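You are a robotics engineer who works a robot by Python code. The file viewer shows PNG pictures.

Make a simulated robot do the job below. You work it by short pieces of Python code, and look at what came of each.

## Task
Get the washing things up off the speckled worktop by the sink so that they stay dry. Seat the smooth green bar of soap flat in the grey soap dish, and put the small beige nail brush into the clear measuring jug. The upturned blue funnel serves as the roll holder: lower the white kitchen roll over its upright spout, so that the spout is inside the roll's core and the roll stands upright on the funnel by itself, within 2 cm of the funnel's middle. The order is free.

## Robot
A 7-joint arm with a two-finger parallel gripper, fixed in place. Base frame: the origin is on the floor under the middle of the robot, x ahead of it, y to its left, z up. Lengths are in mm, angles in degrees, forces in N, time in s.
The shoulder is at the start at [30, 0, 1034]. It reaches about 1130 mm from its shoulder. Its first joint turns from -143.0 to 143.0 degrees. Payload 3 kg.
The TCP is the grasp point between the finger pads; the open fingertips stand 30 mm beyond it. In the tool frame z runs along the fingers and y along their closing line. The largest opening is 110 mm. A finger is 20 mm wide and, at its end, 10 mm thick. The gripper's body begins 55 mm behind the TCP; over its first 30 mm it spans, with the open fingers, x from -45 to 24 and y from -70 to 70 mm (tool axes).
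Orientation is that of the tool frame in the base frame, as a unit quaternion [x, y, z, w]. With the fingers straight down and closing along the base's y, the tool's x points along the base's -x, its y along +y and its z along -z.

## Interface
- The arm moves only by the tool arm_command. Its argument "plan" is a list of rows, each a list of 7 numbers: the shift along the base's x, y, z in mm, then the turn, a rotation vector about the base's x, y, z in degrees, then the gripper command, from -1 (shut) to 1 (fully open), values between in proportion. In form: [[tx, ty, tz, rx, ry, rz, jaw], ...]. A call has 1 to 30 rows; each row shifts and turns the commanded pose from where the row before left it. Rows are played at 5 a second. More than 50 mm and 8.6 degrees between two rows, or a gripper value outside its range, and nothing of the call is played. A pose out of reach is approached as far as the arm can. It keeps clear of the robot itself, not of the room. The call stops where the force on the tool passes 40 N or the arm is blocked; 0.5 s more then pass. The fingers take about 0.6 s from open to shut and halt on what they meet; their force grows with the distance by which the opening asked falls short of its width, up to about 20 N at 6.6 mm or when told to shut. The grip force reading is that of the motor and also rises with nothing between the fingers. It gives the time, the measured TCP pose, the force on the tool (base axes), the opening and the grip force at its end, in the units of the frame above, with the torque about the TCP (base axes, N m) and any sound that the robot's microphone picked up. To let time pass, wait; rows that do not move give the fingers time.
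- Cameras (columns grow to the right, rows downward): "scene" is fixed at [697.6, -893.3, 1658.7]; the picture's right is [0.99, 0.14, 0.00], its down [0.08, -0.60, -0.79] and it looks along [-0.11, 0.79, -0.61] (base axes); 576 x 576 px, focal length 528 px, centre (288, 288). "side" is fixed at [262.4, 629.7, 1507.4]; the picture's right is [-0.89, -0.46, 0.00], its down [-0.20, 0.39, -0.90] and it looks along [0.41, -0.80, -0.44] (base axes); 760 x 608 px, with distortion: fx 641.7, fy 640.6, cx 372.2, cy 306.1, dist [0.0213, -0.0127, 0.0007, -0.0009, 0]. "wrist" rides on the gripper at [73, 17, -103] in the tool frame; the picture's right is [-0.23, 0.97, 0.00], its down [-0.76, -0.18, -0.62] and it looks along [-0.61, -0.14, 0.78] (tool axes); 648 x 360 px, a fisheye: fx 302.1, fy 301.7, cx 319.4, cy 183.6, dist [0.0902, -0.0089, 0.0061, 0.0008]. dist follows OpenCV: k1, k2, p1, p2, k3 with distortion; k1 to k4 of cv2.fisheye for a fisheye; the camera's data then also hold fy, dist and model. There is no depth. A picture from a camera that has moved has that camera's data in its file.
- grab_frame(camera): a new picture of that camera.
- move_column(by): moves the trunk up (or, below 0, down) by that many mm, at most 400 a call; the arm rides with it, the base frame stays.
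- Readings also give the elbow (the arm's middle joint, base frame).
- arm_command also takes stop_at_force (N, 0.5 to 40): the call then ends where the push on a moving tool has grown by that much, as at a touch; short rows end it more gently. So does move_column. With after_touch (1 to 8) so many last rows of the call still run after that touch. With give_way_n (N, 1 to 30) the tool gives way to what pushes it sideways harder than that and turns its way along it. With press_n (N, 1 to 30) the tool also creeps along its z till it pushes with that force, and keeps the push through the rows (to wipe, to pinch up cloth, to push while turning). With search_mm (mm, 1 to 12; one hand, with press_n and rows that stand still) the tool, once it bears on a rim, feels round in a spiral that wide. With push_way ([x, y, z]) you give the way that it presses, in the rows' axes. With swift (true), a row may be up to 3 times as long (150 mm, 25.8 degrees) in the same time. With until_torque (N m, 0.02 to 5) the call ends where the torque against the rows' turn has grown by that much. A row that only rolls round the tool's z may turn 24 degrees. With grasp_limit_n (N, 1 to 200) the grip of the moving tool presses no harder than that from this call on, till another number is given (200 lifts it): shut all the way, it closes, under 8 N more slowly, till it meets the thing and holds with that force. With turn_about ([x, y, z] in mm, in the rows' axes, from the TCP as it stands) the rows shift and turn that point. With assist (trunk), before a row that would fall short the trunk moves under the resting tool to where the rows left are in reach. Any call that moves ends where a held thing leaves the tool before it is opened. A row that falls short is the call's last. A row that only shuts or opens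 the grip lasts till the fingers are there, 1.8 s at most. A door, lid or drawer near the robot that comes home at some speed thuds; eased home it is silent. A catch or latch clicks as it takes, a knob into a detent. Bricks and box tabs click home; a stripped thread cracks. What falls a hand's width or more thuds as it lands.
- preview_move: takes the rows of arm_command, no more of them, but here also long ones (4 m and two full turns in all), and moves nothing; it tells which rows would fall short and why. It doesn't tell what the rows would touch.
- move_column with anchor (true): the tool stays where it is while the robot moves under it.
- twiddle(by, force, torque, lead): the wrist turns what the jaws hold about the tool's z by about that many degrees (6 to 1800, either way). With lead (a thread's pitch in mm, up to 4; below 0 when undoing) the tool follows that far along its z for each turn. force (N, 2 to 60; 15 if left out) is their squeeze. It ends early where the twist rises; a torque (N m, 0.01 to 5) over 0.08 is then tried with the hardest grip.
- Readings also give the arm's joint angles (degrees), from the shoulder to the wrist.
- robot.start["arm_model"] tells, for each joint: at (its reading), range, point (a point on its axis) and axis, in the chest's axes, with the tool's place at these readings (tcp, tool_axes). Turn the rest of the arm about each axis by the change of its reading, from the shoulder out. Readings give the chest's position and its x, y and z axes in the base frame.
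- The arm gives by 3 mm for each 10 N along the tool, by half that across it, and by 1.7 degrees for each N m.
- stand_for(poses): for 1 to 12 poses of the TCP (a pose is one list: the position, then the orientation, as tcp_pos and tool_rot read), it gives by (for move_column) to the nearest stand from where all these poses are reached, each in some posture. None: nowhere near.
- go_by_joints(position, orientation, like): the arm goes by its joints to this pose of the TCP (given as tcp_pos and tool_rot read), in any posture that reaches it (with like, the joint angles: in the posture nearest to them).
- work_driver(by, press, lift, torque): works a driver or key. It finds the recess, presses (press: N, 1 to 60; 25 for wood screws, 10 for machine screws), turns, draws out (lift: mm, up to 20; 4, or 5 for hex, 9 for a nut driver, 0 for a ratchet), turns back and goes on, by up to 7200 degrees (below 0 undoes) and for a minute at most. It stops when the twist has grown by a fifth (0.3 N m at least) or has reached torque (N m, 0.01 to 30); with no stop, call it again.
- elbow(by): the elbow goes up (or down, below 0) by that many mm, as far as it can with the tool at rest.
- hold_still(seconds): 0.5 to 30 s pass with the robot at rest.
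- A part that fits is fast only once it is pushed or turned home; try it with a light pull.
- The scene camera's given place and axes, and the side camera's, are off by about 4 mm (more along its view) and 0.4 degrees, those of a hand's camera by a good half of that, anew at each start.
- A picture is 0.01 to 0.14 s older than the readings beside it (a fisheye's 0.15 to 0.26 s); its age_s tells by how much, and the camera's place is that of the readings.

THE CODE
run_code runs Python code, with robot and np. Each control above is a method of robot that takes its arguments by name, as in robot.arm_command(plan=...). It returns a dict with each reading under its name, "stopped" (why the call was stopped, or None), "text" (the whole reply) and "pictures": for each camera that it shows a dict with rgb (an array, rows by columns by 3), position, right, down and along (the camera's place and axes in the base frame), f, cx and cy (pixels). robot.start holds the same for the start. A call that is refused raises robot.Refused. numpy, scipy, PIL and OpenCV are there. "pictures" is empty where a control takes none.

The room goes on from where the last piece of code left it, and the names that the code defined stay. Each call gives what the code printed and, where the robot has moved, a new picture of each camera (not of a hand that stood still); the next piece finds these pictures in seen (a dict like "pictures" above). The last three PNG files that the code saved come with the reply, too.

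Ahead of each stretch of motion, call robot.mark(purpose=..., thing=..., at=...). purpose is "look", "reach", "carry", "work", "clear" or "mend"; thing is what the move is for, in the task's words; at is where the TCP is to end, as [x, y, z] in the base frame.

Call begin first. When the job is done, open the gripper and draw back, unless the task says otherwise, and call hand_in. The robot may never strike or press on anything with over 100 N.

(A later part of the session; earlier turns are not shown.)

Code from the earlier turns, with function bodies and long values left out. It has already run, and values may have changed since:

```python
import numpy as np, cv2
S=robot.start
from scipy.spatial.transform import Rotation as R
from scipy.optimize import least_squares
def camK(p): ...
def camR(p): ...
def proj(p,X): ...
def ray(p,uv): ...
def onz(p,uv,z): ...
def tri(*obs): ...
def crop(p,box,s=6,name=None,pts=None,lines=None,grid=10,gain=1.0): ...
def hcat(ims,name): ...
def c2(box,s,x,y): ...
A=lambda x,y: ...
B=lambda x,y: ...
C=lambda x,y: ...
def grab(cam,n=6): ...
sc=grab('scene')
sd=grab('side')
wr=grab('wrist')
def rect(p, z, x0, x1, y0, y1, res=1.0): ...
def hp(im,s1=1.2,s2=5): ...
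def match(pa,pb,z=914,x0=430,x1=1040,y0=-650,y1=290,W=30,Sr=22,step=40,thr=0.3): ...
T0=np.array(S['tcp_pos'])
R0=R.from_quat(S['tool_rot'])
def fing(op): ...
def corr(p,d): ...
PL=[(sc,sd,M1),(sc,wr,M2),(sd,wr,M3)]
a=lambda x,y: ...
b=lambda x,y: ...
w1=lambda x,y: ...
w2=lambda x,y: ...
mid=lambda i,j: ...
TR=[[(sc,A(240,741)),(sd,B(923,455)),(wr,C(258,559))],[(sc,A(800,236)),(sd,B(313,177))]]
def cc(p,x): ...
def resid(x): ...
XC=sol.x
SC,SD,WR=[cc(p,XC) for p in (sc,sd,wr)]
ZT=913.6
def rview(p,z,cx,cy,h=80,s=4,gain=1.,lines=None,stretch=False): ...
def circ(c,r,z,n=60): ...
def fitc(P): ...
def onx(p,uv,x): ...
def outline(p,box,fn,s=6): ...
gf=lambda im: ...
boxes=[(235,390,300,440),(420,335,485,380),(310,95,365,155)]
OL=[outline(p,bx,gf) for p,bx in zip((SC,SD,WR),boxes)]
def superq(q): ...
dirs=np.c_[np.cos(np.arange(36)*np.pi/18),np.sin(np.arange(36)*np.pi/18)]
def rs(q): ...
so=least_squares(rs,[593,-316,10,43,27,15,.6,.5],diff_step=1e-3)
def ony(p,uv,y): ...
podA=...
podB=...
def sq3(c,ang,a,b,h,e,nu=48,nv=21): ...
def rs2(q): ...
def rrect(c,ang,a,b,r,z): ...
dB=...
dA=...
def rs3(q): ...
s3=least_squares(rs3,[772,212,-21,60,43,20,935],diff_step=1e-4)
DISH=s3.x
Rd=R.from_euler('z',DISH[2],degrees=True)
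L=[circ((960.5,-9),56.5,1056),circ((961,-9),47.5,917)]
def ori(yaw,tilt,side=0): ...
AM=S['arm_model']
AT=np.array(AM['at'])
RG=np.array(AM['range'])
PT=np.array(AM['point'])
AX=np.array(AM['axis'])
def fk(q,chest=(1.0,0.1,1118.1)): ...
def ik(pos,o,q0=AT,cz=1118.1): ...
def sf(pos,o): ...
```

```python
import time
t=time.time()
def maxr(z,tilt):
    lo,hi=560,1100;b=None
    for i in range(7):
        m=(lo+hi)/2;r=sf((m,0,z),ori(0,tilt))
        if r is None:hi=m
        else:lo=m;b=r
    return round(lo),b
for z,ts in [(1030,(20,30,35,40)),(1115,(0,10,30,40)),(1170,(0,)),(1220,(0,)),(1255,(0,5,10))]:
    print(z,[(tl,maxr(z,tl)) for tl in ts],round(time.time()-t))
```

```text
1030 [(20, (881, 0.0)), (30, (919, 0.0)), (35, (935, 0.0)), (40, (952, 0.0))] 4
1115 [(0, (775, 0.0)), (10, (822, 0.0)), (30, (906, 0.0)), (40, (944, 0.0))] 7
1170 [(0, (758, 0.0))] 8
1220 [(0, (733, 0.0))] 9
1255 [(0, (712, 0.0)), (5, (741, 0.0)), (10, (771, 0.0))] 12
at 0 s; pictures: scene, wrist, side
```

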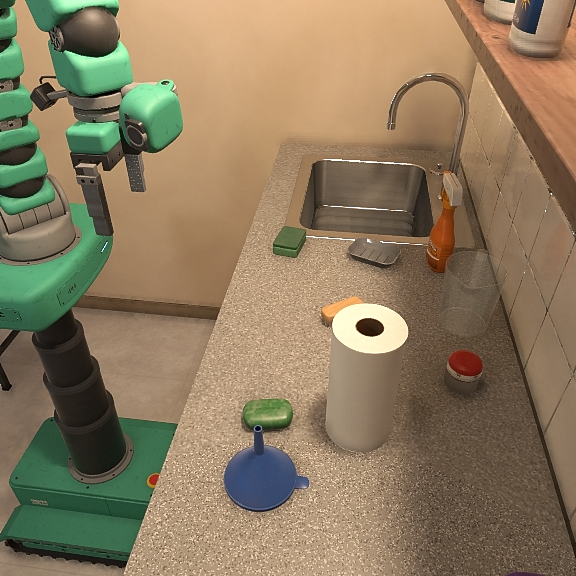

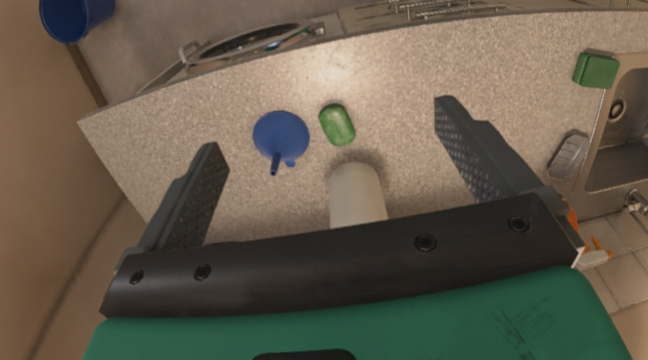

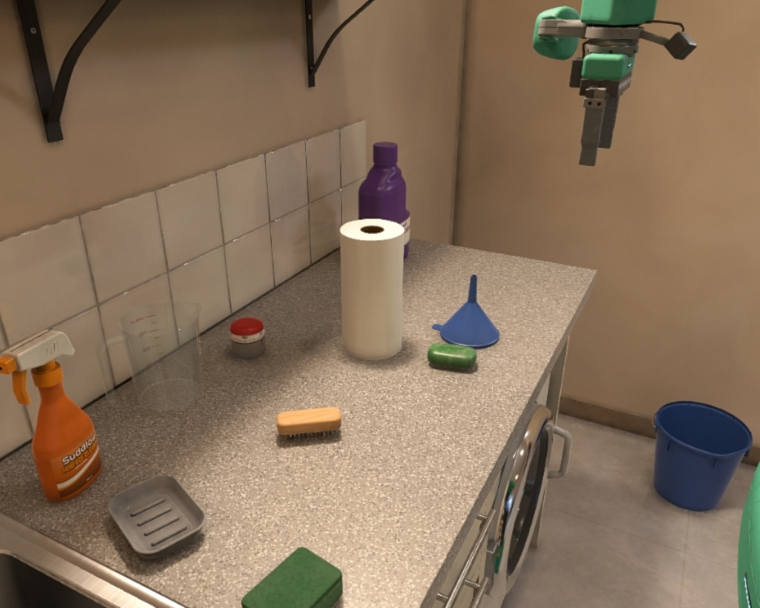

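```python
from scipy.interpolate import PchipInterpolator
ST={'r':S,'op':110.}
def cur(): r=ST['r'];return np.array(r['tcp_pos'],float),R.from_quat(r['tool_rot'])
def jaw(op): return float(np.clip(op/55.-1,-1,1))
def path(wps,v=40.,w=7.,start=None,ease=True,vend=None):
    p0,r0=cur() if start is None else start[:2];op0=ST['op'] if start is None else start[2]
    P=np.array([p0]+[q[0] for q in wps],float);V=np.array([np.zeros(3)]+[(q[1]*r0.inv()).as_rotvec() for q in wps]);O=np.array([op0]+[q[2] for q in wps],float)
    Rs=[r0]+[q[1] for q in wps]
    d=[max(np.linalg.norm(P[i+1]-P[i])/v,np.degrees((Rs[i+1]*Rs[i].inv()).magnitude())/w,1e-3)**.75 for i in range(len(wps))]
    u=np.r_[0,np.cumsum(d)];f=PchipInterpolator(u,np.c_[P,V,O])
    uu=np.linspace(0,u[-1],1500);Y=f(uu);Rr=R.from_rotvec(Y[:,3:6])
    ds=np.maximum(np.linalg.norm(np.diff(Y[:,:3],axis=0),axis=1)/v,np.degrees((Rr[1:]*Rr[:-1].inv()).magnitude())/w)+1e-9
    s=np.cumsum(ds)-ds/2;Ltot=ds.sum()
    sp=np.minimum(1,np.minimum(np.sqrt(.7*s+.02),np.sqrt((vend or .45)*(Ltot-s)+.01))) if ease else 1
    tt=np.r_[0,np.cumsum(ds/sp)];n=int(np.ceil(tt[-1]-1e-6))
    Y=f(np.interp(np.linspace(0,tt[-1],n+1),tt,uu))
    return [(y[:3],R.from_rotvec(y[3:6])*r0,y[6]) for y in Y]
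def rows(ps): return [[float(x) for x in np.r_[b[0]-a[0],np.degrees((b[1]*a[1].inv()).as_rotvec())].round(3)]+[round(jaw(b[2]),4)] for a,b in zip(ps[:-1],ps[1:])]
def boxpts(x,y,z,st=4):
    g=[np.linspace(a,b,max(2,int(abs(b-a)/st)+1)) for a,b in(x,y,z)];G=np.stack(np.meshgrid(*g,indexing='ij'),-1)
    m=np.ones(G.shape[:3],bool);m[1:-1,1:-1,1:-1]=False;return G[m]
FIX={'body':np.vstack([boxpts((-24,24),(-58,58),(-100,-55)),boxpts((-45,-24),(-35,35),(-100,-58))]),'pod':sq3([-82,-48,-119],0,27,41,33,.45),
     'cam':sq3([81,19,-112],0,22,22,20,.8),'wrist':np.vstack([circ((0,0),40 if z>-130 else 58,z,40) for z in range(-100,-260,-10)])}
def hand(op):
    h=dict(FIX);h['fing']=np.vstack([boxpts((-10,10),(s*op/2,s*(op/2+t)),zz,3) for s in(1,-1) for t,zz in((10,(4,30)),(15,(-55,4)))]);return h
def cyl(c,r,z0,z1):
    def f(P):
        a=np.hypot(P[:,0]-c[0],P[:,1]-c[1])-r;b=np.maximum(z0-P[:,2],P[:,2]-z1)
        return np.where((a<0)&(b<0),np.maximum(a,b),np.hypot(np.maximum(a,0),np.maximum(b,0)))
    return f
def lathe(c,prof):
    def f(P):
        Q=np.c_[np.hypot(P[:,0]-c[0],P[:,1]-c[1]),P[:,2]];out=[]
        for a,b in zip(prof[:-1],prof[1:]):
            a=np.array(a,float);e=np.array(b)-a;t=np.clip((Q-a)@e/(e@e),0,1);out.append(np.linalg.norm(Q-a-t[:,None]*e,axis=1))
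        return np.min(out,0)
    return f
ROLL=np.array([746.7,-307.6]);FUN=np.array([598.7,-429.3]);JUG=np.array([960.5,-8.7])
OBS={'table':lambda P:np.where(P[:,0]>420,P[:,2]-ZT,999),'wall':lambda P:1050-P[:,0],'roll':cyl(ROLL,55,ZT,1141.5),
 'funnel':lathe(FUN,[(58,ZT),(57,ZT+4),(8,ZT+69),(6,1038),(0,1038)]),'jug':lathe(JUG,[(46.5,917),(55.5,1056)]),'spray':cyl((925,212),50,ZT,1140),'timer':cyl((934,-181),32,ZT,978),
 'shelf':lambda P:np.hypot(np.maximum(780-P[:,0],0),np.maximum(1495-P[:,2],0)),'sponge':cyl((558,235),58,ZT,955)}
def clear(ps,held=None,op=None,lim=45):
    out={}
    for i,(p,r,o) in enumerate(ps):
        h=hand(o if op is None else op)
        if held is not None:h['held']=held
        for k,Pn in h.items():
            W=r.apply(Pn)+p
            for n,f in OBS.items():
                d=f(W).min()
                if d<lim and d<out.get((k,n),(1e9,))[0]:out[(k,n)]=(round(float(d),1),i)
    return out
def show(r): print(r['text'])
def go(ps,extra=0,**kw):
    rw=rows(ps);rw+=[[0,0,0,0,0,0,rw[-1][6]]]*extra
    r=robot.arm_command(plan=rw,**kw);ST['r']=r;ST['op']=ps[-1][2];show(r);return r
SOAP=np.array([592.3,-315.8,ZT+16]);oS=ori(12.6,15);zS=oS.apply([0,0,1])
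gS=SOAP-25.3*zS
ps=path([(gS-170*zS,oS,76),(gS-70*zS,oS,72)])
print(len(ps),clear(ps),clear([(gS,oS,72)]));print(np.array(rows(ps)).round(1))
print(robot.preview_move(plan=rows(ps+[(gS,oS,72)]))['text'])
```

```text
13 {('pod', 'roll'): (43.3, 12)} {('pod', 'roll'): (25.2, 0), ('fing', 'table'): (8.9, 0), ('fing', 'funnel'): (11.1, 0)}
[[  8.2  -2.   -9.3   0.1  -1.    0.8   1. ]
 [ 17.   -4.1 -19.7   0.2  -2.1   1.8   0.9]
 [ 24.   -5.4 -29.3   0.3  -2.9   2.5   0.8]
 [ 23.8  -4.9 -31.4   0.3  -2.8   2.4   0.7]
 [ 22.4  -4.1 -32.6   0.3  -2.5   2.1   0.6]
 [ 20.3  -3.1 -34.    0.2  -2.    1.7   0.5]
 [ 17.6  -1.8 -35.6   0.1  -1.3   1.1   0.4]
 [ 14.   -0.3 -37.2   0.   -0.3   0.2   0.4]
 [ 10.5   1.1 -33.5   0.    0.    0.    0.3]
 [  6.3   1.8 -25.4   0.    0.    0.    0.3]
 [  3.1   1.7 -17.    0.    0.    0.    0.3]
 [  1.1   1.   -8.3   0.    0.    0.    0.3]]
every row is in reach
at 0 s; pictures: scene, wrist, side
```

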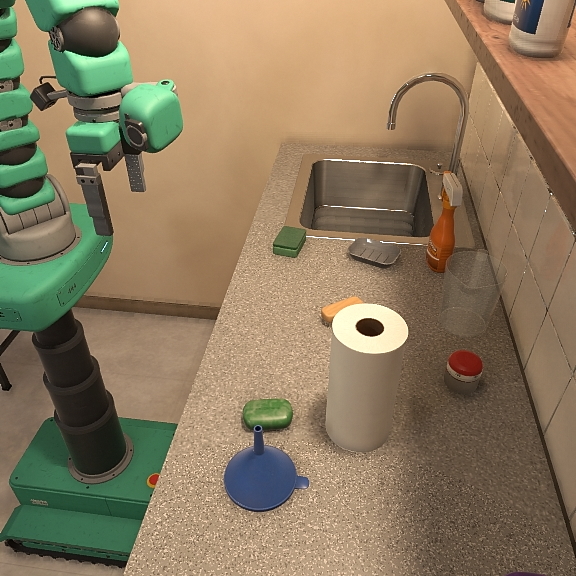

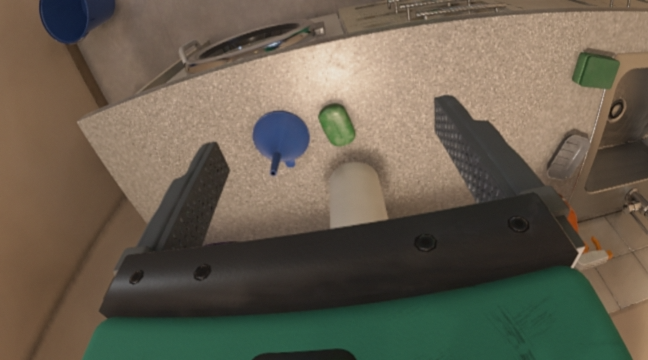

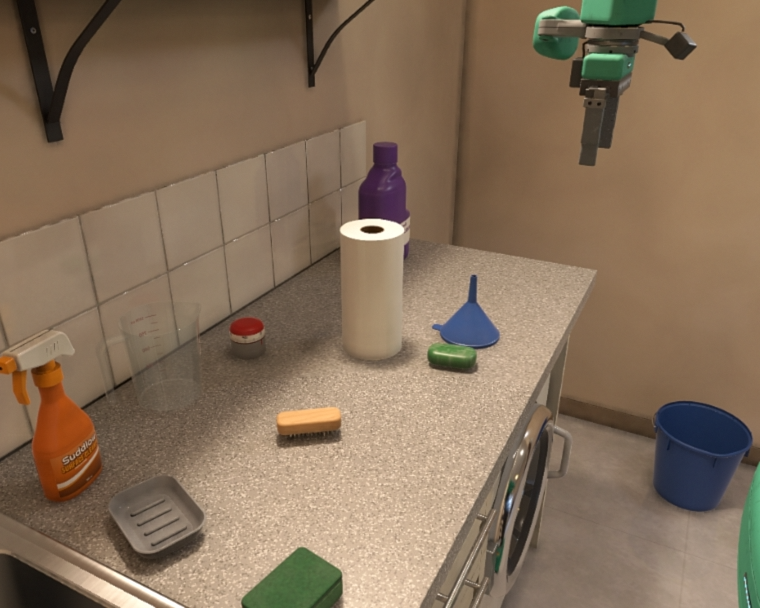

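```python
oD=ori(-23.4,15);gD=np.array([773,212.8,920.5+16])-25.3*oD.apply([0,0,1])
tx=robot.preview_move(plan=rows(ps+[(gS,oS,72),(gS+[-15,20,80],oS,50),(gD+[0,0,70],oD,50),(gD,oD,50)]))['text'];print(tx)
if tx.startswith('every'):
    robot.mark(purpose='reach',thing='green bar of soap',at=[float(v) for v in gS.round(1)])
    r=go(ps);print(ps[-1][0],np.degrees((cur()[1]*oS.inv()).as_rotvec()))
```

```text
every row is in reach
time: 3.5
tcp_pos: [567.9, -319.3, 1023.8]
tool_rot: [-0.107, 0.986, 0.014, 0.129]
ft_force: [0.0, -0.5, -0.4]
torque: [0.02, 0.01, -0.02]
opening: 71.9
gripper_force: 0.1
joint angles: [27.8, 14.7, 7.8, 20.8, 0.9, 14.2, -52.7]
elbow: [355.1, -249.8, 1414.7]
joints allow a turn about the tool's z of: [240.0, -130.0]
trunk travel left (down, up): [-412.0, 78.0]
chest position: [1.1, 0.1, 1118.1]
chest axes: [[1.0, 0.0, -0.0004], [0.0, 1.0, 0.0], [0.0004, 0.0, 1.0]]
[ 568.22856903 -321.1806023  1021.65273125] [-0.01988943  0.09029331 -0.21306537]
at 4 s; pictures: scene, wrist, side
```

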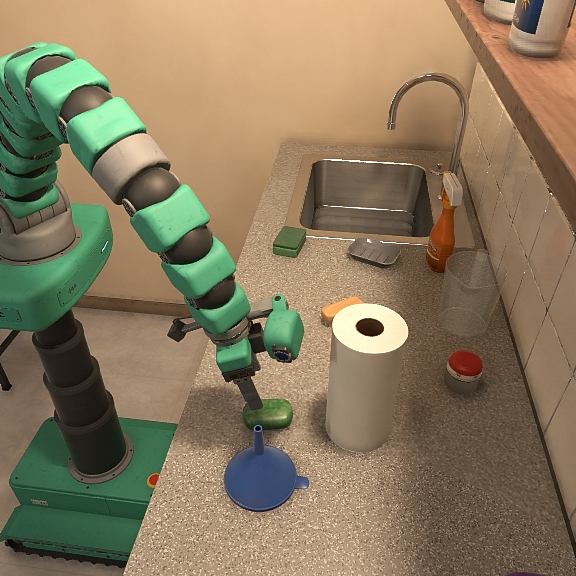

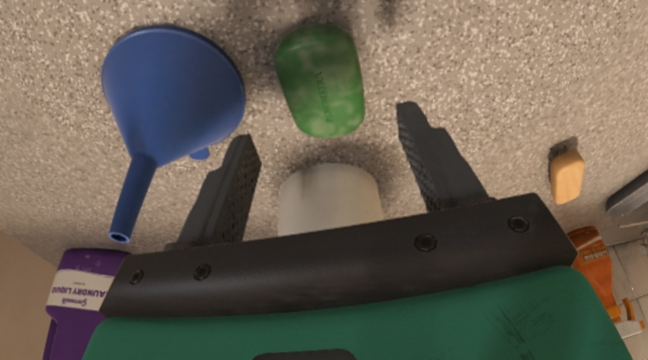

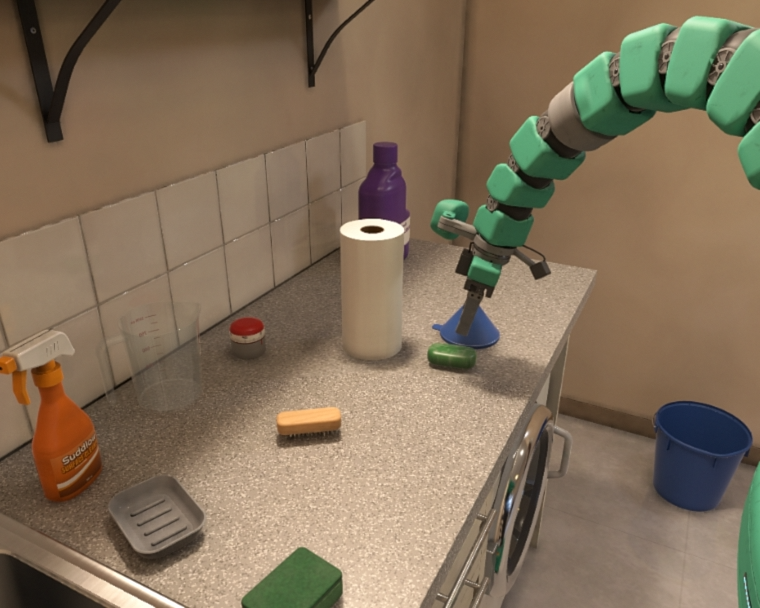

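```python
def G(cam,n=4): p=grab(cam,n);p['n']=cam;return p
w1p=G('wrist');s1p=G('scene',2);d1p=G('side',2)
def matchc(pa,pb,**k):
    return match(cc(pa,XC),cc(pb,XC),z=XC[18],Sr=10,**k)
Ma=matchc(sc,w1p,step=30,W=24);Mb=matchc(sd,w1p,step=30,W=24);Mc=matchc(wr,w1p,step=30,W=24)
for M in(Ma,Mb,Mc):print(len(M),np.mean([m[3] for m in M],0).round(2),np.std([m[3] for m in M],0).round(2))
PL+=[(sc,w1p,Ma),(sd,w1p,Mb),(wr,w1p,Mc)]
def refit():
    global XC,SC,SD,WR,ZT
    sol=least_squares(resid,XC,loss='soft_l1',f_scale=2);XC=sol.x;ZT=XC[18]
    print(XC[:18].reshape(3,6).round(2),XC[18:].round(1),np.sqrt(np.diag(np.linalg.inv(sol.jac.T@sol.jac)))[18:].round(2),sol.fun[18:].std())
    SC,SD,WR=[cc(p,XC) for p in (sc,sd,wr)]
refit()
W1=cc(w1p,XC)
def fw(): p,r=cur();return p+r.apply(fing(ST['r']['opening']))
hcat([crop(s1p,(225,360,285,420),8,pts=proj(cc(s1p,XC),fw())),crop(d1p,(440,290,500,350),8,pts=proj(cc(d1p,XC),fw())),crop(W1,(90,205,150,265),8,pts=proj(W1,XC[19:22]))],'a.png')
bx=(265,10,375,145);o1=outline(W1,bx,gf)
def rs(q): 
    P=superq(q);return np.concatenate([w*((proj(p,P)@dirs.T).max(0)-(o@dirs.T).max(0)) for p,o,w in zip((SC,SD,WR,W1),OL+[o1],(1,1,1,1))])
so=least_squares(rs,[593,-316,10,43,27,15,.6,.5],diff_step=1e-3);print(so.x.round(2),so.fun.std())
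hull=lambda uv:cv2.convexHull(uv.astype(np.float32))[:,0]
crop(W1,(90,0,400,260),4,'b.png',lines=[hull(proj(W1,superq(so.x))),proj(W1,circ(XC[19:21],57,ZT+1.5)),proj(W1,circ(XC[22:24],55,ZT))],grid=20)
```

```text
83 [-0.43 -0.42  0.  ] [1.2  3.16 0.  ]
71 [-0.65 -0.77  0.  ] [1.22 2.96 0.  ]
59 [-0.51  0.57  0.  ] [1.62 2.87 0.  ]
[[ 8.04  2.85 -6.17  0.03 -0.23  0.14]
 [ 0.98  1.41 -0.56  0.04  0.06  0.08]
 [-2.36  1.24  0.05  0.09 -0.2   0.38]] [ 910.5  601.  -428.8 1035.6  749.8 -305.2 1140.1] [0.5  0.73 0.79 0.82 0.77 1.13 0.8 ] 0.5660989697981904
[ 593.69 -313.83   12.78   43.36   27.92   16.18    0.63    0.61] 0.5297834517221257
at 4 s; pictures: a.png, b.png
```

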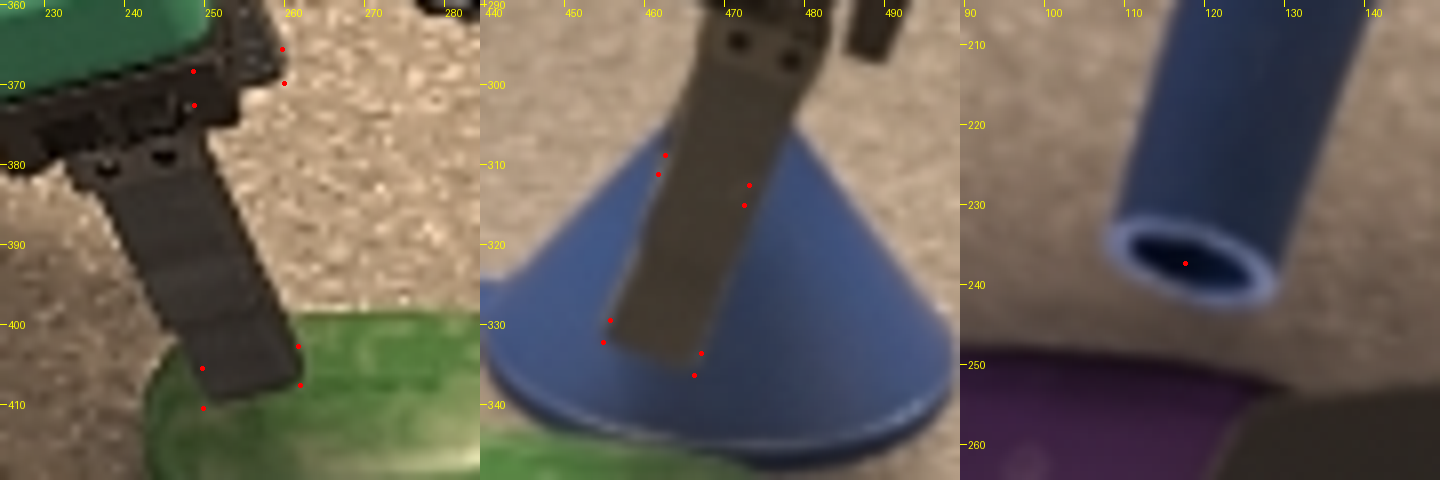

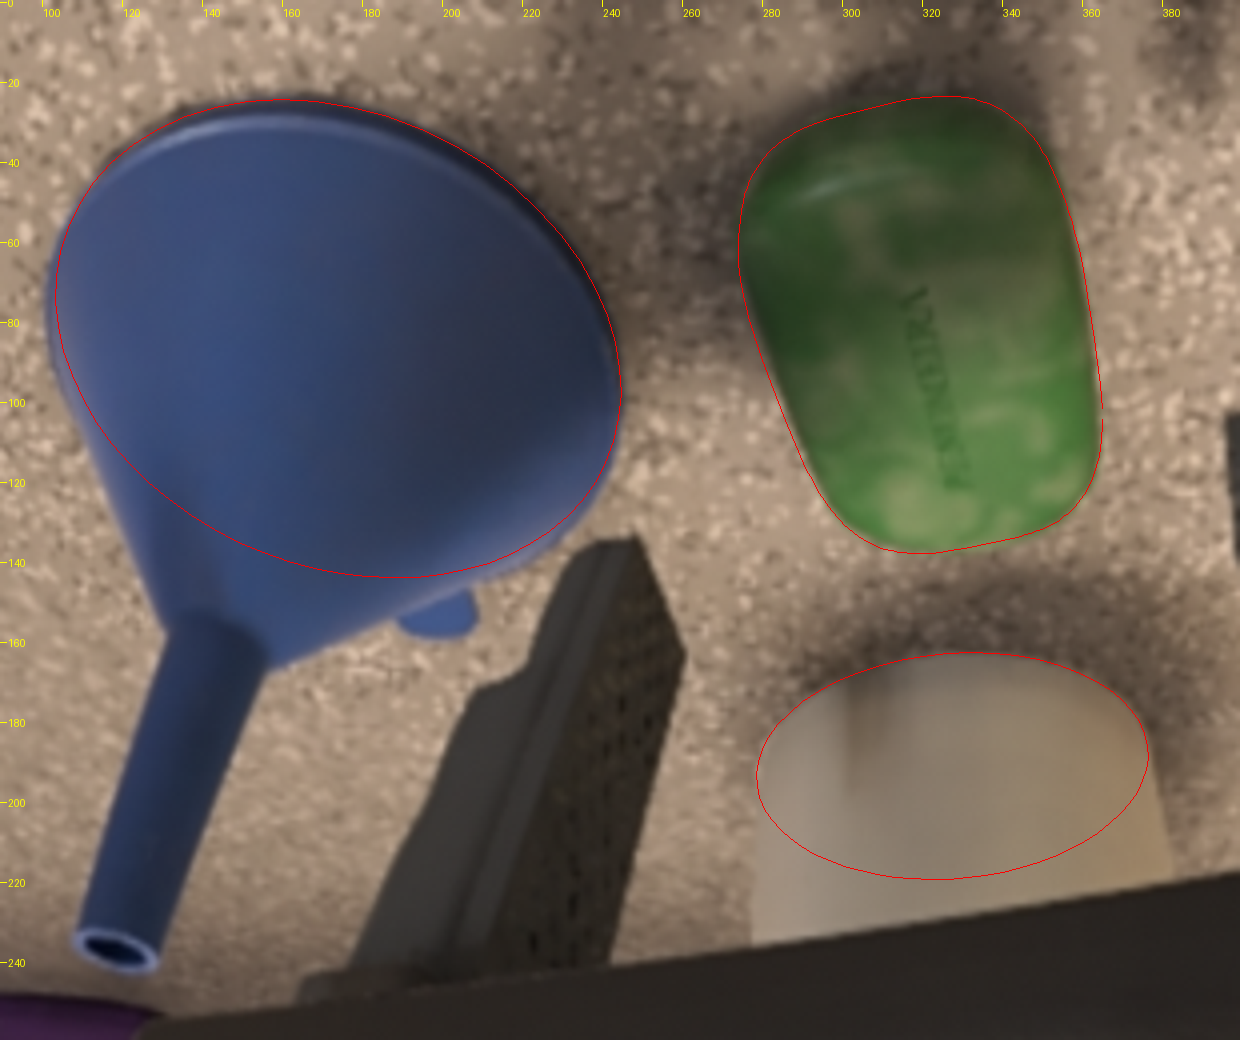

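```python
ROLL=XC[22:24].copy();FUN=XC[19:21].copy()
OBS['roll']=cyl(ROLL,55,ZT,1140.5);OBS['funnel']=lathe(FUN,[(58,ZT),(57,ZT+4),(8,ZT+69),(6,1036),(0,1036)])
SOAP=np.array([593.7,-313.8,ZT+16.1]);oS=ori(12.8,15);zS=oS.apply([0,0,1]);gS=SOAP-24.8*zS
ps=path([(gS,oS,72)],v=22,vend=.3);print(len(ps),clear(ps),gS)
robot.mark(purpose='reach',thing='green bar of soap',at=[float(v) for v in gS.round(1)])
r=go(ps)
print('err',(cur()[0]-gS).round(1))
if r['stopped'] is None and np.linalg.norm(cur()[0]-gS)<2.5:
    r=robot.arm_command(plan=[[0,0,0,0,0,0,-1]],grasp_limit_n=12);ST['r']=r;ST['op']=0;show(r)
```

```text
9 {('pod', 'roll'): (26.7, 8), ('fing', 'funnel'): (12.4, 8), ('fing', 'table'): (8.5, 8)} [ 587.44079683 -315.22205607  950.57751204]
time: 5.6
tcp_pos: [587.7, -317.4, 948.2]
tool_rot: [-0.112, 0.985, 0.013, 0.13]
ft_force: [0.4, -0.9, -0.2]
torque: [-0.02, 0.0, 0.03]
opening: 71.9
gripper_force: 0.1
joint angles: [24.9, 17.6, 9.3, 20.2, 1.5, 11.9, -55.0]
elbow: [385.8, -259.2, 1354.3]
joints allow a turn about the tool's z of: [240.0, -120.0]
trunk travel left (down, up): [-412.0, 78.0]
chest position: [1.2, -0.0, 1118.1]
chest axes: [[1.0, 0.0, -0.0005], [0.0, 1.0, 0.0001], [0.0005, -0.0001, 1.0]]
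err [ 0.3 -2.2 -2.4]
at 6 s; pictures: scene, wrist, side
```

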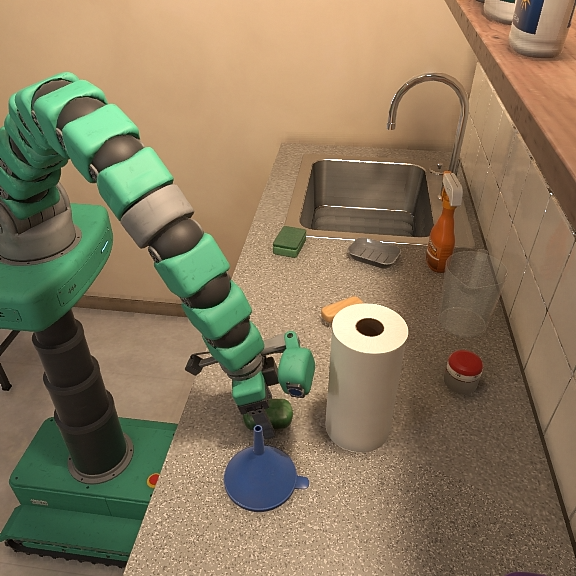

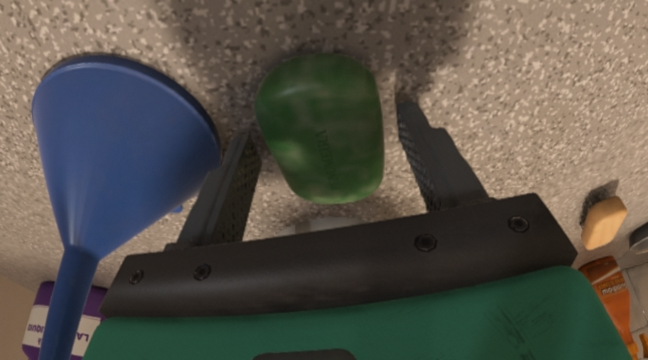

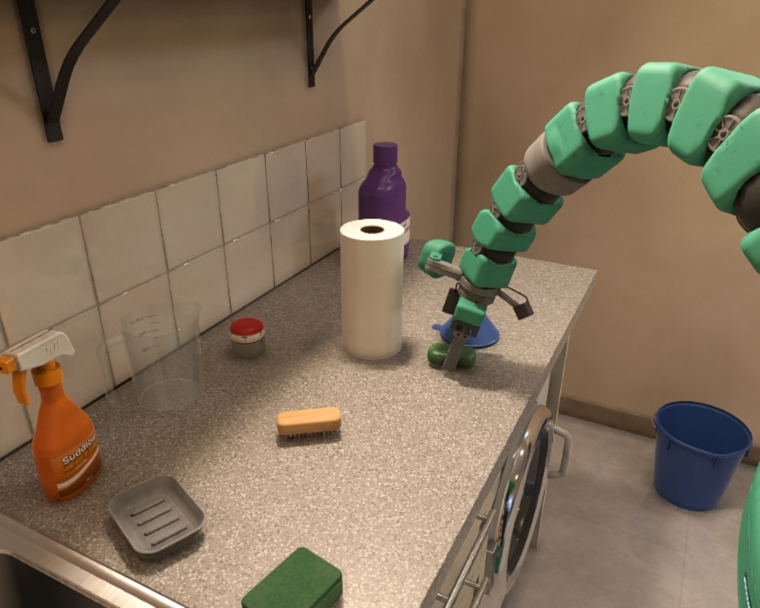

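```python
CAMT=R0.inv().apply(wr['position']-T0);CAMR=R0.inv()*R.from_matrix(camR(wr).T)
def tcp_from(p):
    r=R.from_matrix(camR(p).T)*CAMR.inv();return p['position']-r.apply(CAMT),r
print('earlier',tcp_from(w1p)[0].round(1))
w2p=G('wrist');print('now',tcp_from(w2p)[0].round(1))
Ma=matchc(sc,w2p,step=24,W=20);Mb=matchc(sd,w2p,step=24,W=20);Mc=matchc(w1p,w2p,step=20,W=16)
for M in(Ma,Mb,Mc):print(len(M),np.mean([m[3] for m in M],0).round(2),np.std([m[3] for m in M],0).round(2))
PL+=[(sc,w2p,Ma),(sd,w2p,Mb),(w1p,w2p,Mc)]
TR[0].append((w1p,c2((90,205),8,1192-960,261)))
refit()
W2=cc(w2p,XC)
crop(W2,(180,30,480,240),4,'b.png',lines=[hull(proj(W2,superq(so.x)))],grid=20,gain=1.5)
```

```text
earlier [ 569.3 -318.9 1022.3]
now [ 587.6 -317.4  948.2]
52 [-1.69 -2.3   0.  ] [0.98 2.32 0.  ]
44 [-1.73 -2.81  0.  ] [1.08 2.24 0.  ]
78 [-1.74 -1.9   0.  ] [1.91 3.13 0.  ]
[[ 8.980e+00  2.660e+00 -1.089e+01 -1.000e-02 -1.000e-01  1.500e-01]
 [ 2.040e+00  3.310e+00 -7.520e+00 -1.000e-02  1.000e-01  1.400e-01]
 [-1.370e+00  1.160e+00 -3.250e+00  0.000e+00 -1.300e-01  4.900e-01]] [ 909.6  600.2 -429.2 1036.3  749.5 -304.9 1140.3] [0.53 0.77 0.71 0.62 0.81 1.17 0.84] 0.8653668908511278
at 6 s; pictures: b.png
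```

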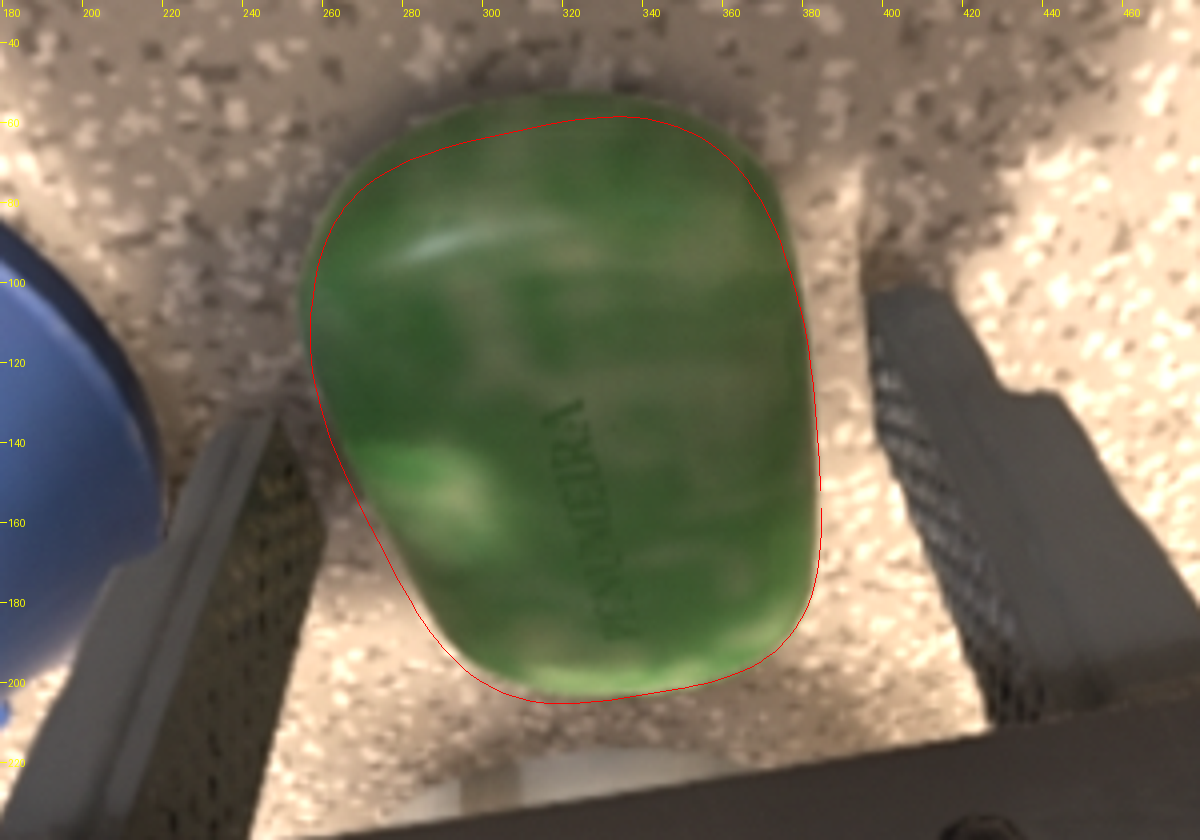

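```python
w2p=G('wrist');print('now',tcp_from(w2p)[0].round(1))
Ma=matchc(sc,w2p,step=20,W=18);Mb=matchc(sd,w2p,step=20,W=18);Mc=matchc(wr,w2p,step=20,W=18)
PL=PL[:3]+[(sc,w2p,Ma),(sd,w2p,Mb),(wr,w2p,Mc)];TR[0]=TR[0][:3]
refit();W2=cc(w2p,XC)
for pa,pb,M in PL:
    e=onz(cc(pa,XC),[m[0] for m in M],ZT)-onz(cc(pb,XC),[m[1] for m in M],ZT);print(len(M),np.median(e,0).round(2),np.median(np.abs(e),0).round(2))
o2=np.array([c2((180,30),4,*q) for q in [(298,300),(312,225),(360,160),(430,117),(520,94),(600,91),(670,101),(735,133),(775,178),(797,270),(810,380),(815,480),(813,560),(795,625),(755,665),(680,688),(580,696),(510,688),(465,660),(420,600),(370,510),(325,420),(305,360)]])
def rs(q): 
    P=superq(q);return np.concatenate([w*((proj(p,P)@dirs.T).max(0)-(o@dirs.T).max(0)) for p,o,w in zip((SC,SD,WR,W2),OL+[o2],(1,1,1,.7))])
so=least_squares(rs,[593,-316,10,43,27,15,.6,.5],diff_step=1e-3);print(so.x.round(2),so.fun.std())
p,r=cur();print('soap in tool',r.inv().apply(np.r_[so.x[:2],ZT+so.x[5]]-p).round(1))
d2p=G('side',2)
hcat([crop(W2,(220,30,440,240),3,lines=[hull(proj(W2,superq(so.x)))],pts=proj(W2,fw()),grid=20,gain=1.5),crop(d2p,(415,320,495,390),8,pts=proj(cc(d2p,XC),fw()),gain=1.4)],'b.png')
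s3=least_squares(rs3,[772,212,-21,60,43,20,935],diff_step=1e-4);print('dish',s3.x.round(1),s3.fun.std());DISH=s3.x
```

```text
now [ 587.6 -317.4  948.2]
[[ 9.11  3.33 -9.09  0.07 -0.2   0.12]
 [ 0.57  2.44 -2.66  0.04  0.06  0.08]
 [-1.86  1.8  -0.31  0.01 -0.1   0.43]] [ 908.6  601.5 -429.8 1034.3  750.8 -305.8 1139. ] [0.51 0.73 0.79 0.82 0.78 1.14 0.81] 0.7178860504673653
135 [ 0.04 -0.04  0.  ] [0.09 0.13 0.  ]
76 [ 0.19 -0.1   0.  ] [0.23 0.18 0.  ]
77 [ 0.13 -0.01  0.  ] [0.21 0.14 0.  ]
78 [-0.07  0.04  0.  ] [0.19 0.18 0.  ]
64 [-0.13  0.15  0.  ] [0.19 0.24 0.  ]
46 [-0.15  0.08  0.  ] [0.3  0.22 0.  ]
[ 5.9382e+02 -3.1460e+02  1.2390e+01  4.3520e+01  2.7700e+01  1.6020e+01
  6.3000e-01  5.8000e-01] 0.6134725367873451
soap in tool [-0.3  1.4 24.4]
dish [774.9 221.2 -23.1  61.6  44.2  22.7 930.9] 0.40624905325692484
at 6 s; pictures: b.png
```

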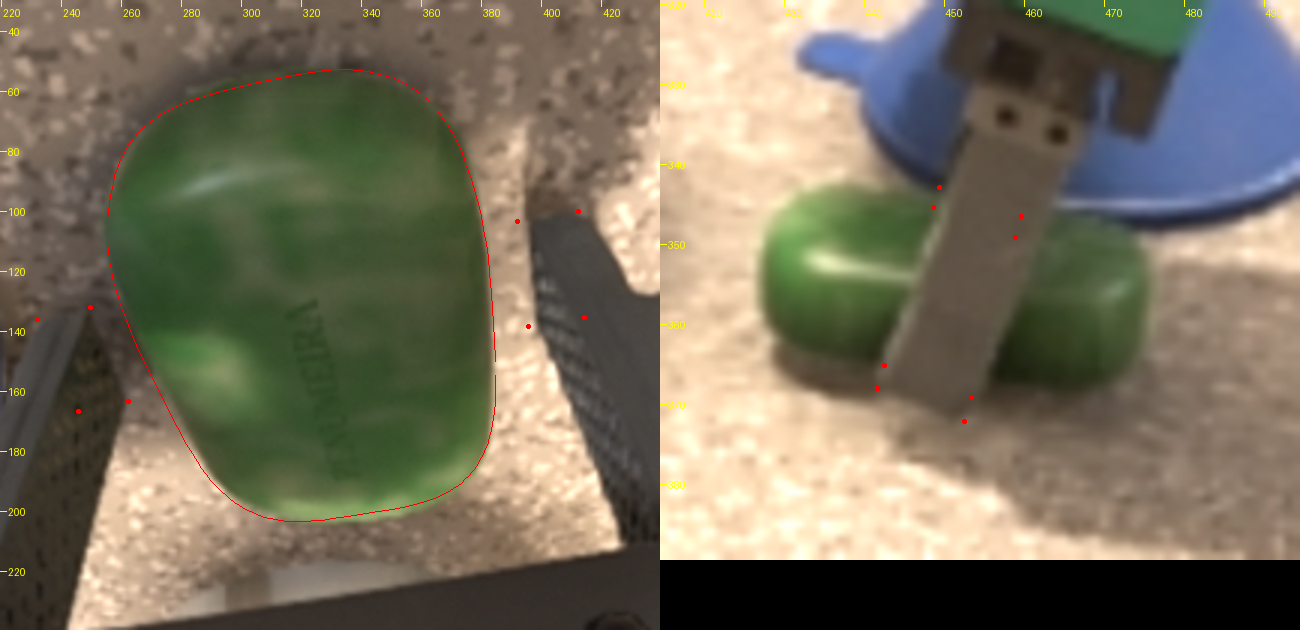

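```python
ST['cmd']=(np.array([587.7,-317.1,948.4]),ori(13.0,15.05))
def meas(): r=ST['r'];return np.array(r['tcp_pos'],float),R.from_quat(r['tool_rot'])
def cur(): return ST['cmd']
def fw(p=None):
    pp,r=meas() if p is None else tcp_from(p);return pp+r.apply(fing(ST['r']['opening']))
def go(ps,extra=0,**kw):
    rw=rows(ps);rw+=[[0,0,0,0,0,0,rw[-1][6]]]*extra
    r=robot.arm_command(plan=rw,**kw);ST['r']=r;ST['op']=ps[-1][2];show(r)
    ST['cmd']=ps[-1][:2] if r['stopped'] is None else meas()
    print('err',(meas()[0]-ps[-1][0]).round(1),np.degrees((meas()[1]*ps[-1][1].inv()).as_rotvec()).round(2));return r
def grip(op,**kw):
    r=robot.arm_command(plan=[[0,0,0,0,0,0,jaw(op)]],**kw);ST['r']=r;ST['op']=op;show(r);return r
r=grip(0,grasp_limit_n=12)
if 48<r['opening']<58:
    oD=ori(-23.1,15);gD=np.array([774.9,220,ZT+7+16])-24.4*oD.apply([0,0,1]);p0=cur()[0]
    heldS=oS.inv().apply(superq(so.x)[::7]-p0)
    ps=path([(p0+[-10,3,45],oS,0),((590,-220,1040),ori(8,15),0),((735,150,1040),ori(-20,15),0),(gD+[0,0,50],oD,0)],v=38,vend=.3)
    c=clear(ps,heldS,55);tx=robot.preview_move(plan=rows(ps))['text'];print(len(ps),c,tx)
    if tx.startswith('every') and all(v[0]>15 for k,v in c.items() if k[1]!='table'):
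        robot.mark(purpose='carry',thing='green bar of soap to the grey soap dish',at=[float(v) for v in gD.round(1)])
        r=go(ps)
```

```text
time: 7.1
tcp_pos: [588.1, -317.5, 948.4]
tool_rot: [-0.112, 0.985, 0.013, 0.129]
ft_force: [-0.2, 0.3, 0.1]
mean force: [-0.19, -0.17, -0.05]
torque: [0.02, 0.03, 0.02]
opening: 55.2
gripper_force: 11.3
joint angles: [24.9, 17.6, 9.3, 20.2, 1.4, 12.0, -54.9]
elbow: [384.5, -258.4, 1355.9]
joints allow a turn about the tool's z of: [240.0, -120.0]
trunk travel left (down, up): [-412.0, 78.0]
chest position: [1.3, -0.0, 1118.1]
chest axes: [[1.0, 0.0, -0.0006], [0.0, 1.0, 0.0], [0.0006, 0.0, 1.0]]
22 {('pod', 'roll'): (24.2, 4), ('fing', 'table'): (8.2, 0), ('fing', 'funnel'): (18.1, 0), ('held', 'table'): (0.0, 0), ('held', 'funnel'): (29.2, 0)} every row is in reach
time: 11.7
tcp_pos: [769.4, 224.0, 1004.4]
tool_rot: [0.2, 0.971, -0.026, 0.126]
ft_force: [0.1, 0.2, -0.8]
torque: [0.0, 0.0, 0.0]
opening: 55.2
gripper_force: 11.1
joint angles: [8.2, 26.3, -19.5, 2.0, -5.1, 27.2, 54.3]
elbow: [500.5, 137.3, 1280.8]
joints allow a turn about the tool's z of: [120.0, -220.0]
trunk travel left (down, up): [-412.0, 78.0]
chest position: [1.4, 0.2, 1118.4]
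chest axes: [[1.0, 0.0, -0.0008], [0.0, 1.0, -0.0001], [0.0008, 0.0001, 1.0]]
err [ 0.3  1.5 -0.8] [ 0.08  0.2  -0.18]
at 12 s; pictures: scene, wrist, side
```

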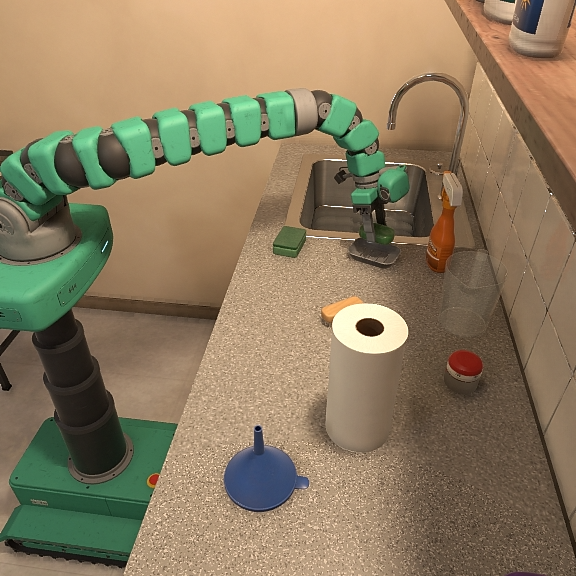

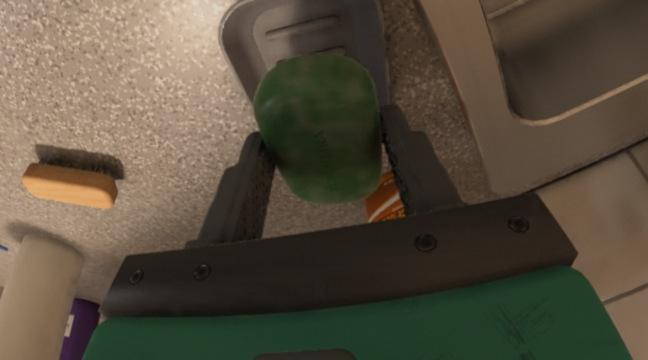

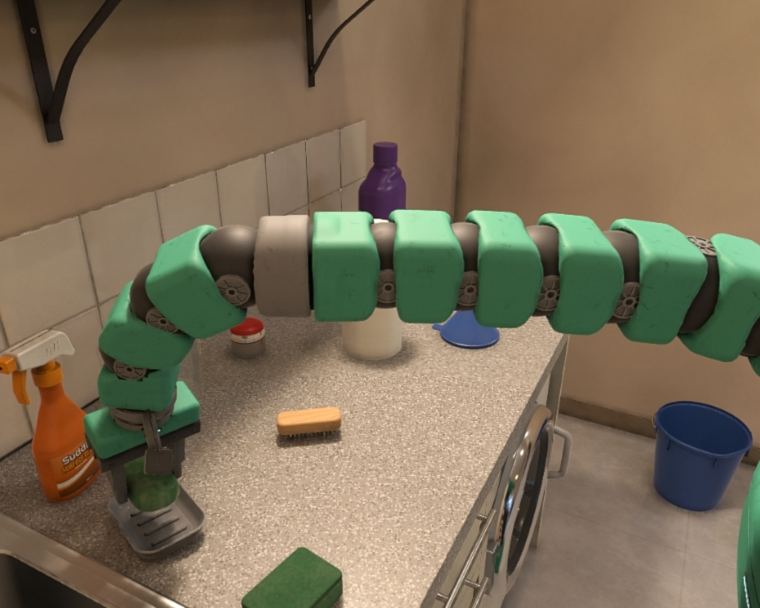

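```python
FIX['body']=np.vstack([boxpts((-24,24),(-70,70),(-100,-55)),boxpts((-45,-24),(-35,35),(-100,-58))])
def still(cam='wrist',n=4):
    last=None
    for i in range(12):
        p=robot.grab_frame(camera='wrist')['pictures']['wrist']['position']
        if last is not None and np.abs(p-last).max()<.05:break
        last=p
    return G(cam,n)
w3p=still();print(tcp_from(w3p)[0].round(1),cur()[0].round(1),np.degrees((tcp_from(w3p)[1]*oD.inv()).as_rotvec()).round(2))
Ma=matchc(sc,w3p,step=20,W=18);Mb=matchc(sd,w3p,step=20,W=18)
for M in(Ma,Mb):print(len(M),np.median([m[3] for m in M],0).round(2),np.std([m[3] for m in M],0).round(2))
PL+=[(sc,w3p,Ma),(sd,w3p,Mb)];refit();W3=cc(w3p,XC)
for pa,pb,M in PL:
    e=onz(cc(pa,XC),[m[0] for m in M],ZT)-onz(cc(pb,XC),[m[1] for m in M],ZT);print(len(M),np.median(e,0).round(2),np.median(np.abs(e),0).round(2))
s3=least_squares(rs3,[772,212,-21,60,43,20,935],diff_step=1e-4);print('dish',s3.x.round(1),s3.fun.std());DISH=s3.x
L=[rrect(DISH[:2],*DISH[2:]),rrect(DISH[:2],DISH[2],DISH[3]-14,DISH[4]-14,10,ZT+3)]
dens=lambda l:np.vstack([np.linspace(a,b,6) for a,b in zip(l[:-1],l[1:])])
Rd=R.from_euler('z',DISH[2],degrees=True)
for k in(-30,-10,10,30):L.append(Rd.apply([[k,-21,0],[k,21,0]])+[DISH[0],DISH[1],ZT+6])
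p,r=tcp_from(w3p)
crop(W3,(190,0,440,220),5,'a.png',lines=[proj(W3,dens(l)) for l in L]+[hull(proj(W3,r.apply(heldS)+p))],pts=proj(W3,fw(w3p)),gain=1.7,grid=20)
d3p=G('side',2);s3p=G('scene',2)
hcat([crop(d3p,(95,440,215,570),6,gain=1.7,pts=proj(cc(d3p,XC),fw(w3p))),crop(s3p,(340,195,410,275),9,gain=1.4,pts=proj(cc(s3p,XC),fw(w3p)))],'b.png')
```

```text
[ 768.9  224.  1005. ] [ 769.1  222.5 1005.2] [ 0.13 -0.01 -0.24]
94 [-1.24 -0.62  0.  ] [1.84 1.89 0.  ]
187 [-2.69 -0.47  0.  ] [1.61 1.58 0.  ]
[[ 1.001e+01  3.590e+00 -6.360e+00  3.000e-02 -1.200e-01  6.000e-02]
 [ 6.300e-01  3.700e+00 -1.500e-01 -0.000e+00  3.000e-02  1.000e-01]
 [-7.900e-01  2.010e+00 -6.800e-01 -1.000e-02 -9.000e-02  5.500e-01]] [ 909.1  601.2 -428.8 1034.6  750.  -305.2 1138.7] [0.43 0.63 0.72 0.8  0.69 1.07 0.81] 0.7251316217839867
135 [ 0.08 -0.07  0.  ] [0.14 0.12 0.  ]
76 [ 0.08 -0.28  0.  ] [0.57 0.4  0.  ]
77 [-0.03 -0.31  0.  ] [0.46 0.4  0.  ]
78 [-0.16  0.1   0.  ] [0.25 0.17 0.  ]
64 [-0.21  0.18  0.  ] [0.26 0.27 0.  ]
46 [-0.12  0.15  0.  ] [0.28 0.29 0.  ]
94 [-0.48  0.06  0.  ] [0.97 0.35 0.  ]
187 [0.38 0.25 0.  ] [1.01 0.35 0.  ]
dish [773.5 220.5 -23.2  61.4  44.1  22.8 931.2] 0.40979386898270453
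at 12 s; pictures: a.png, b.png
```

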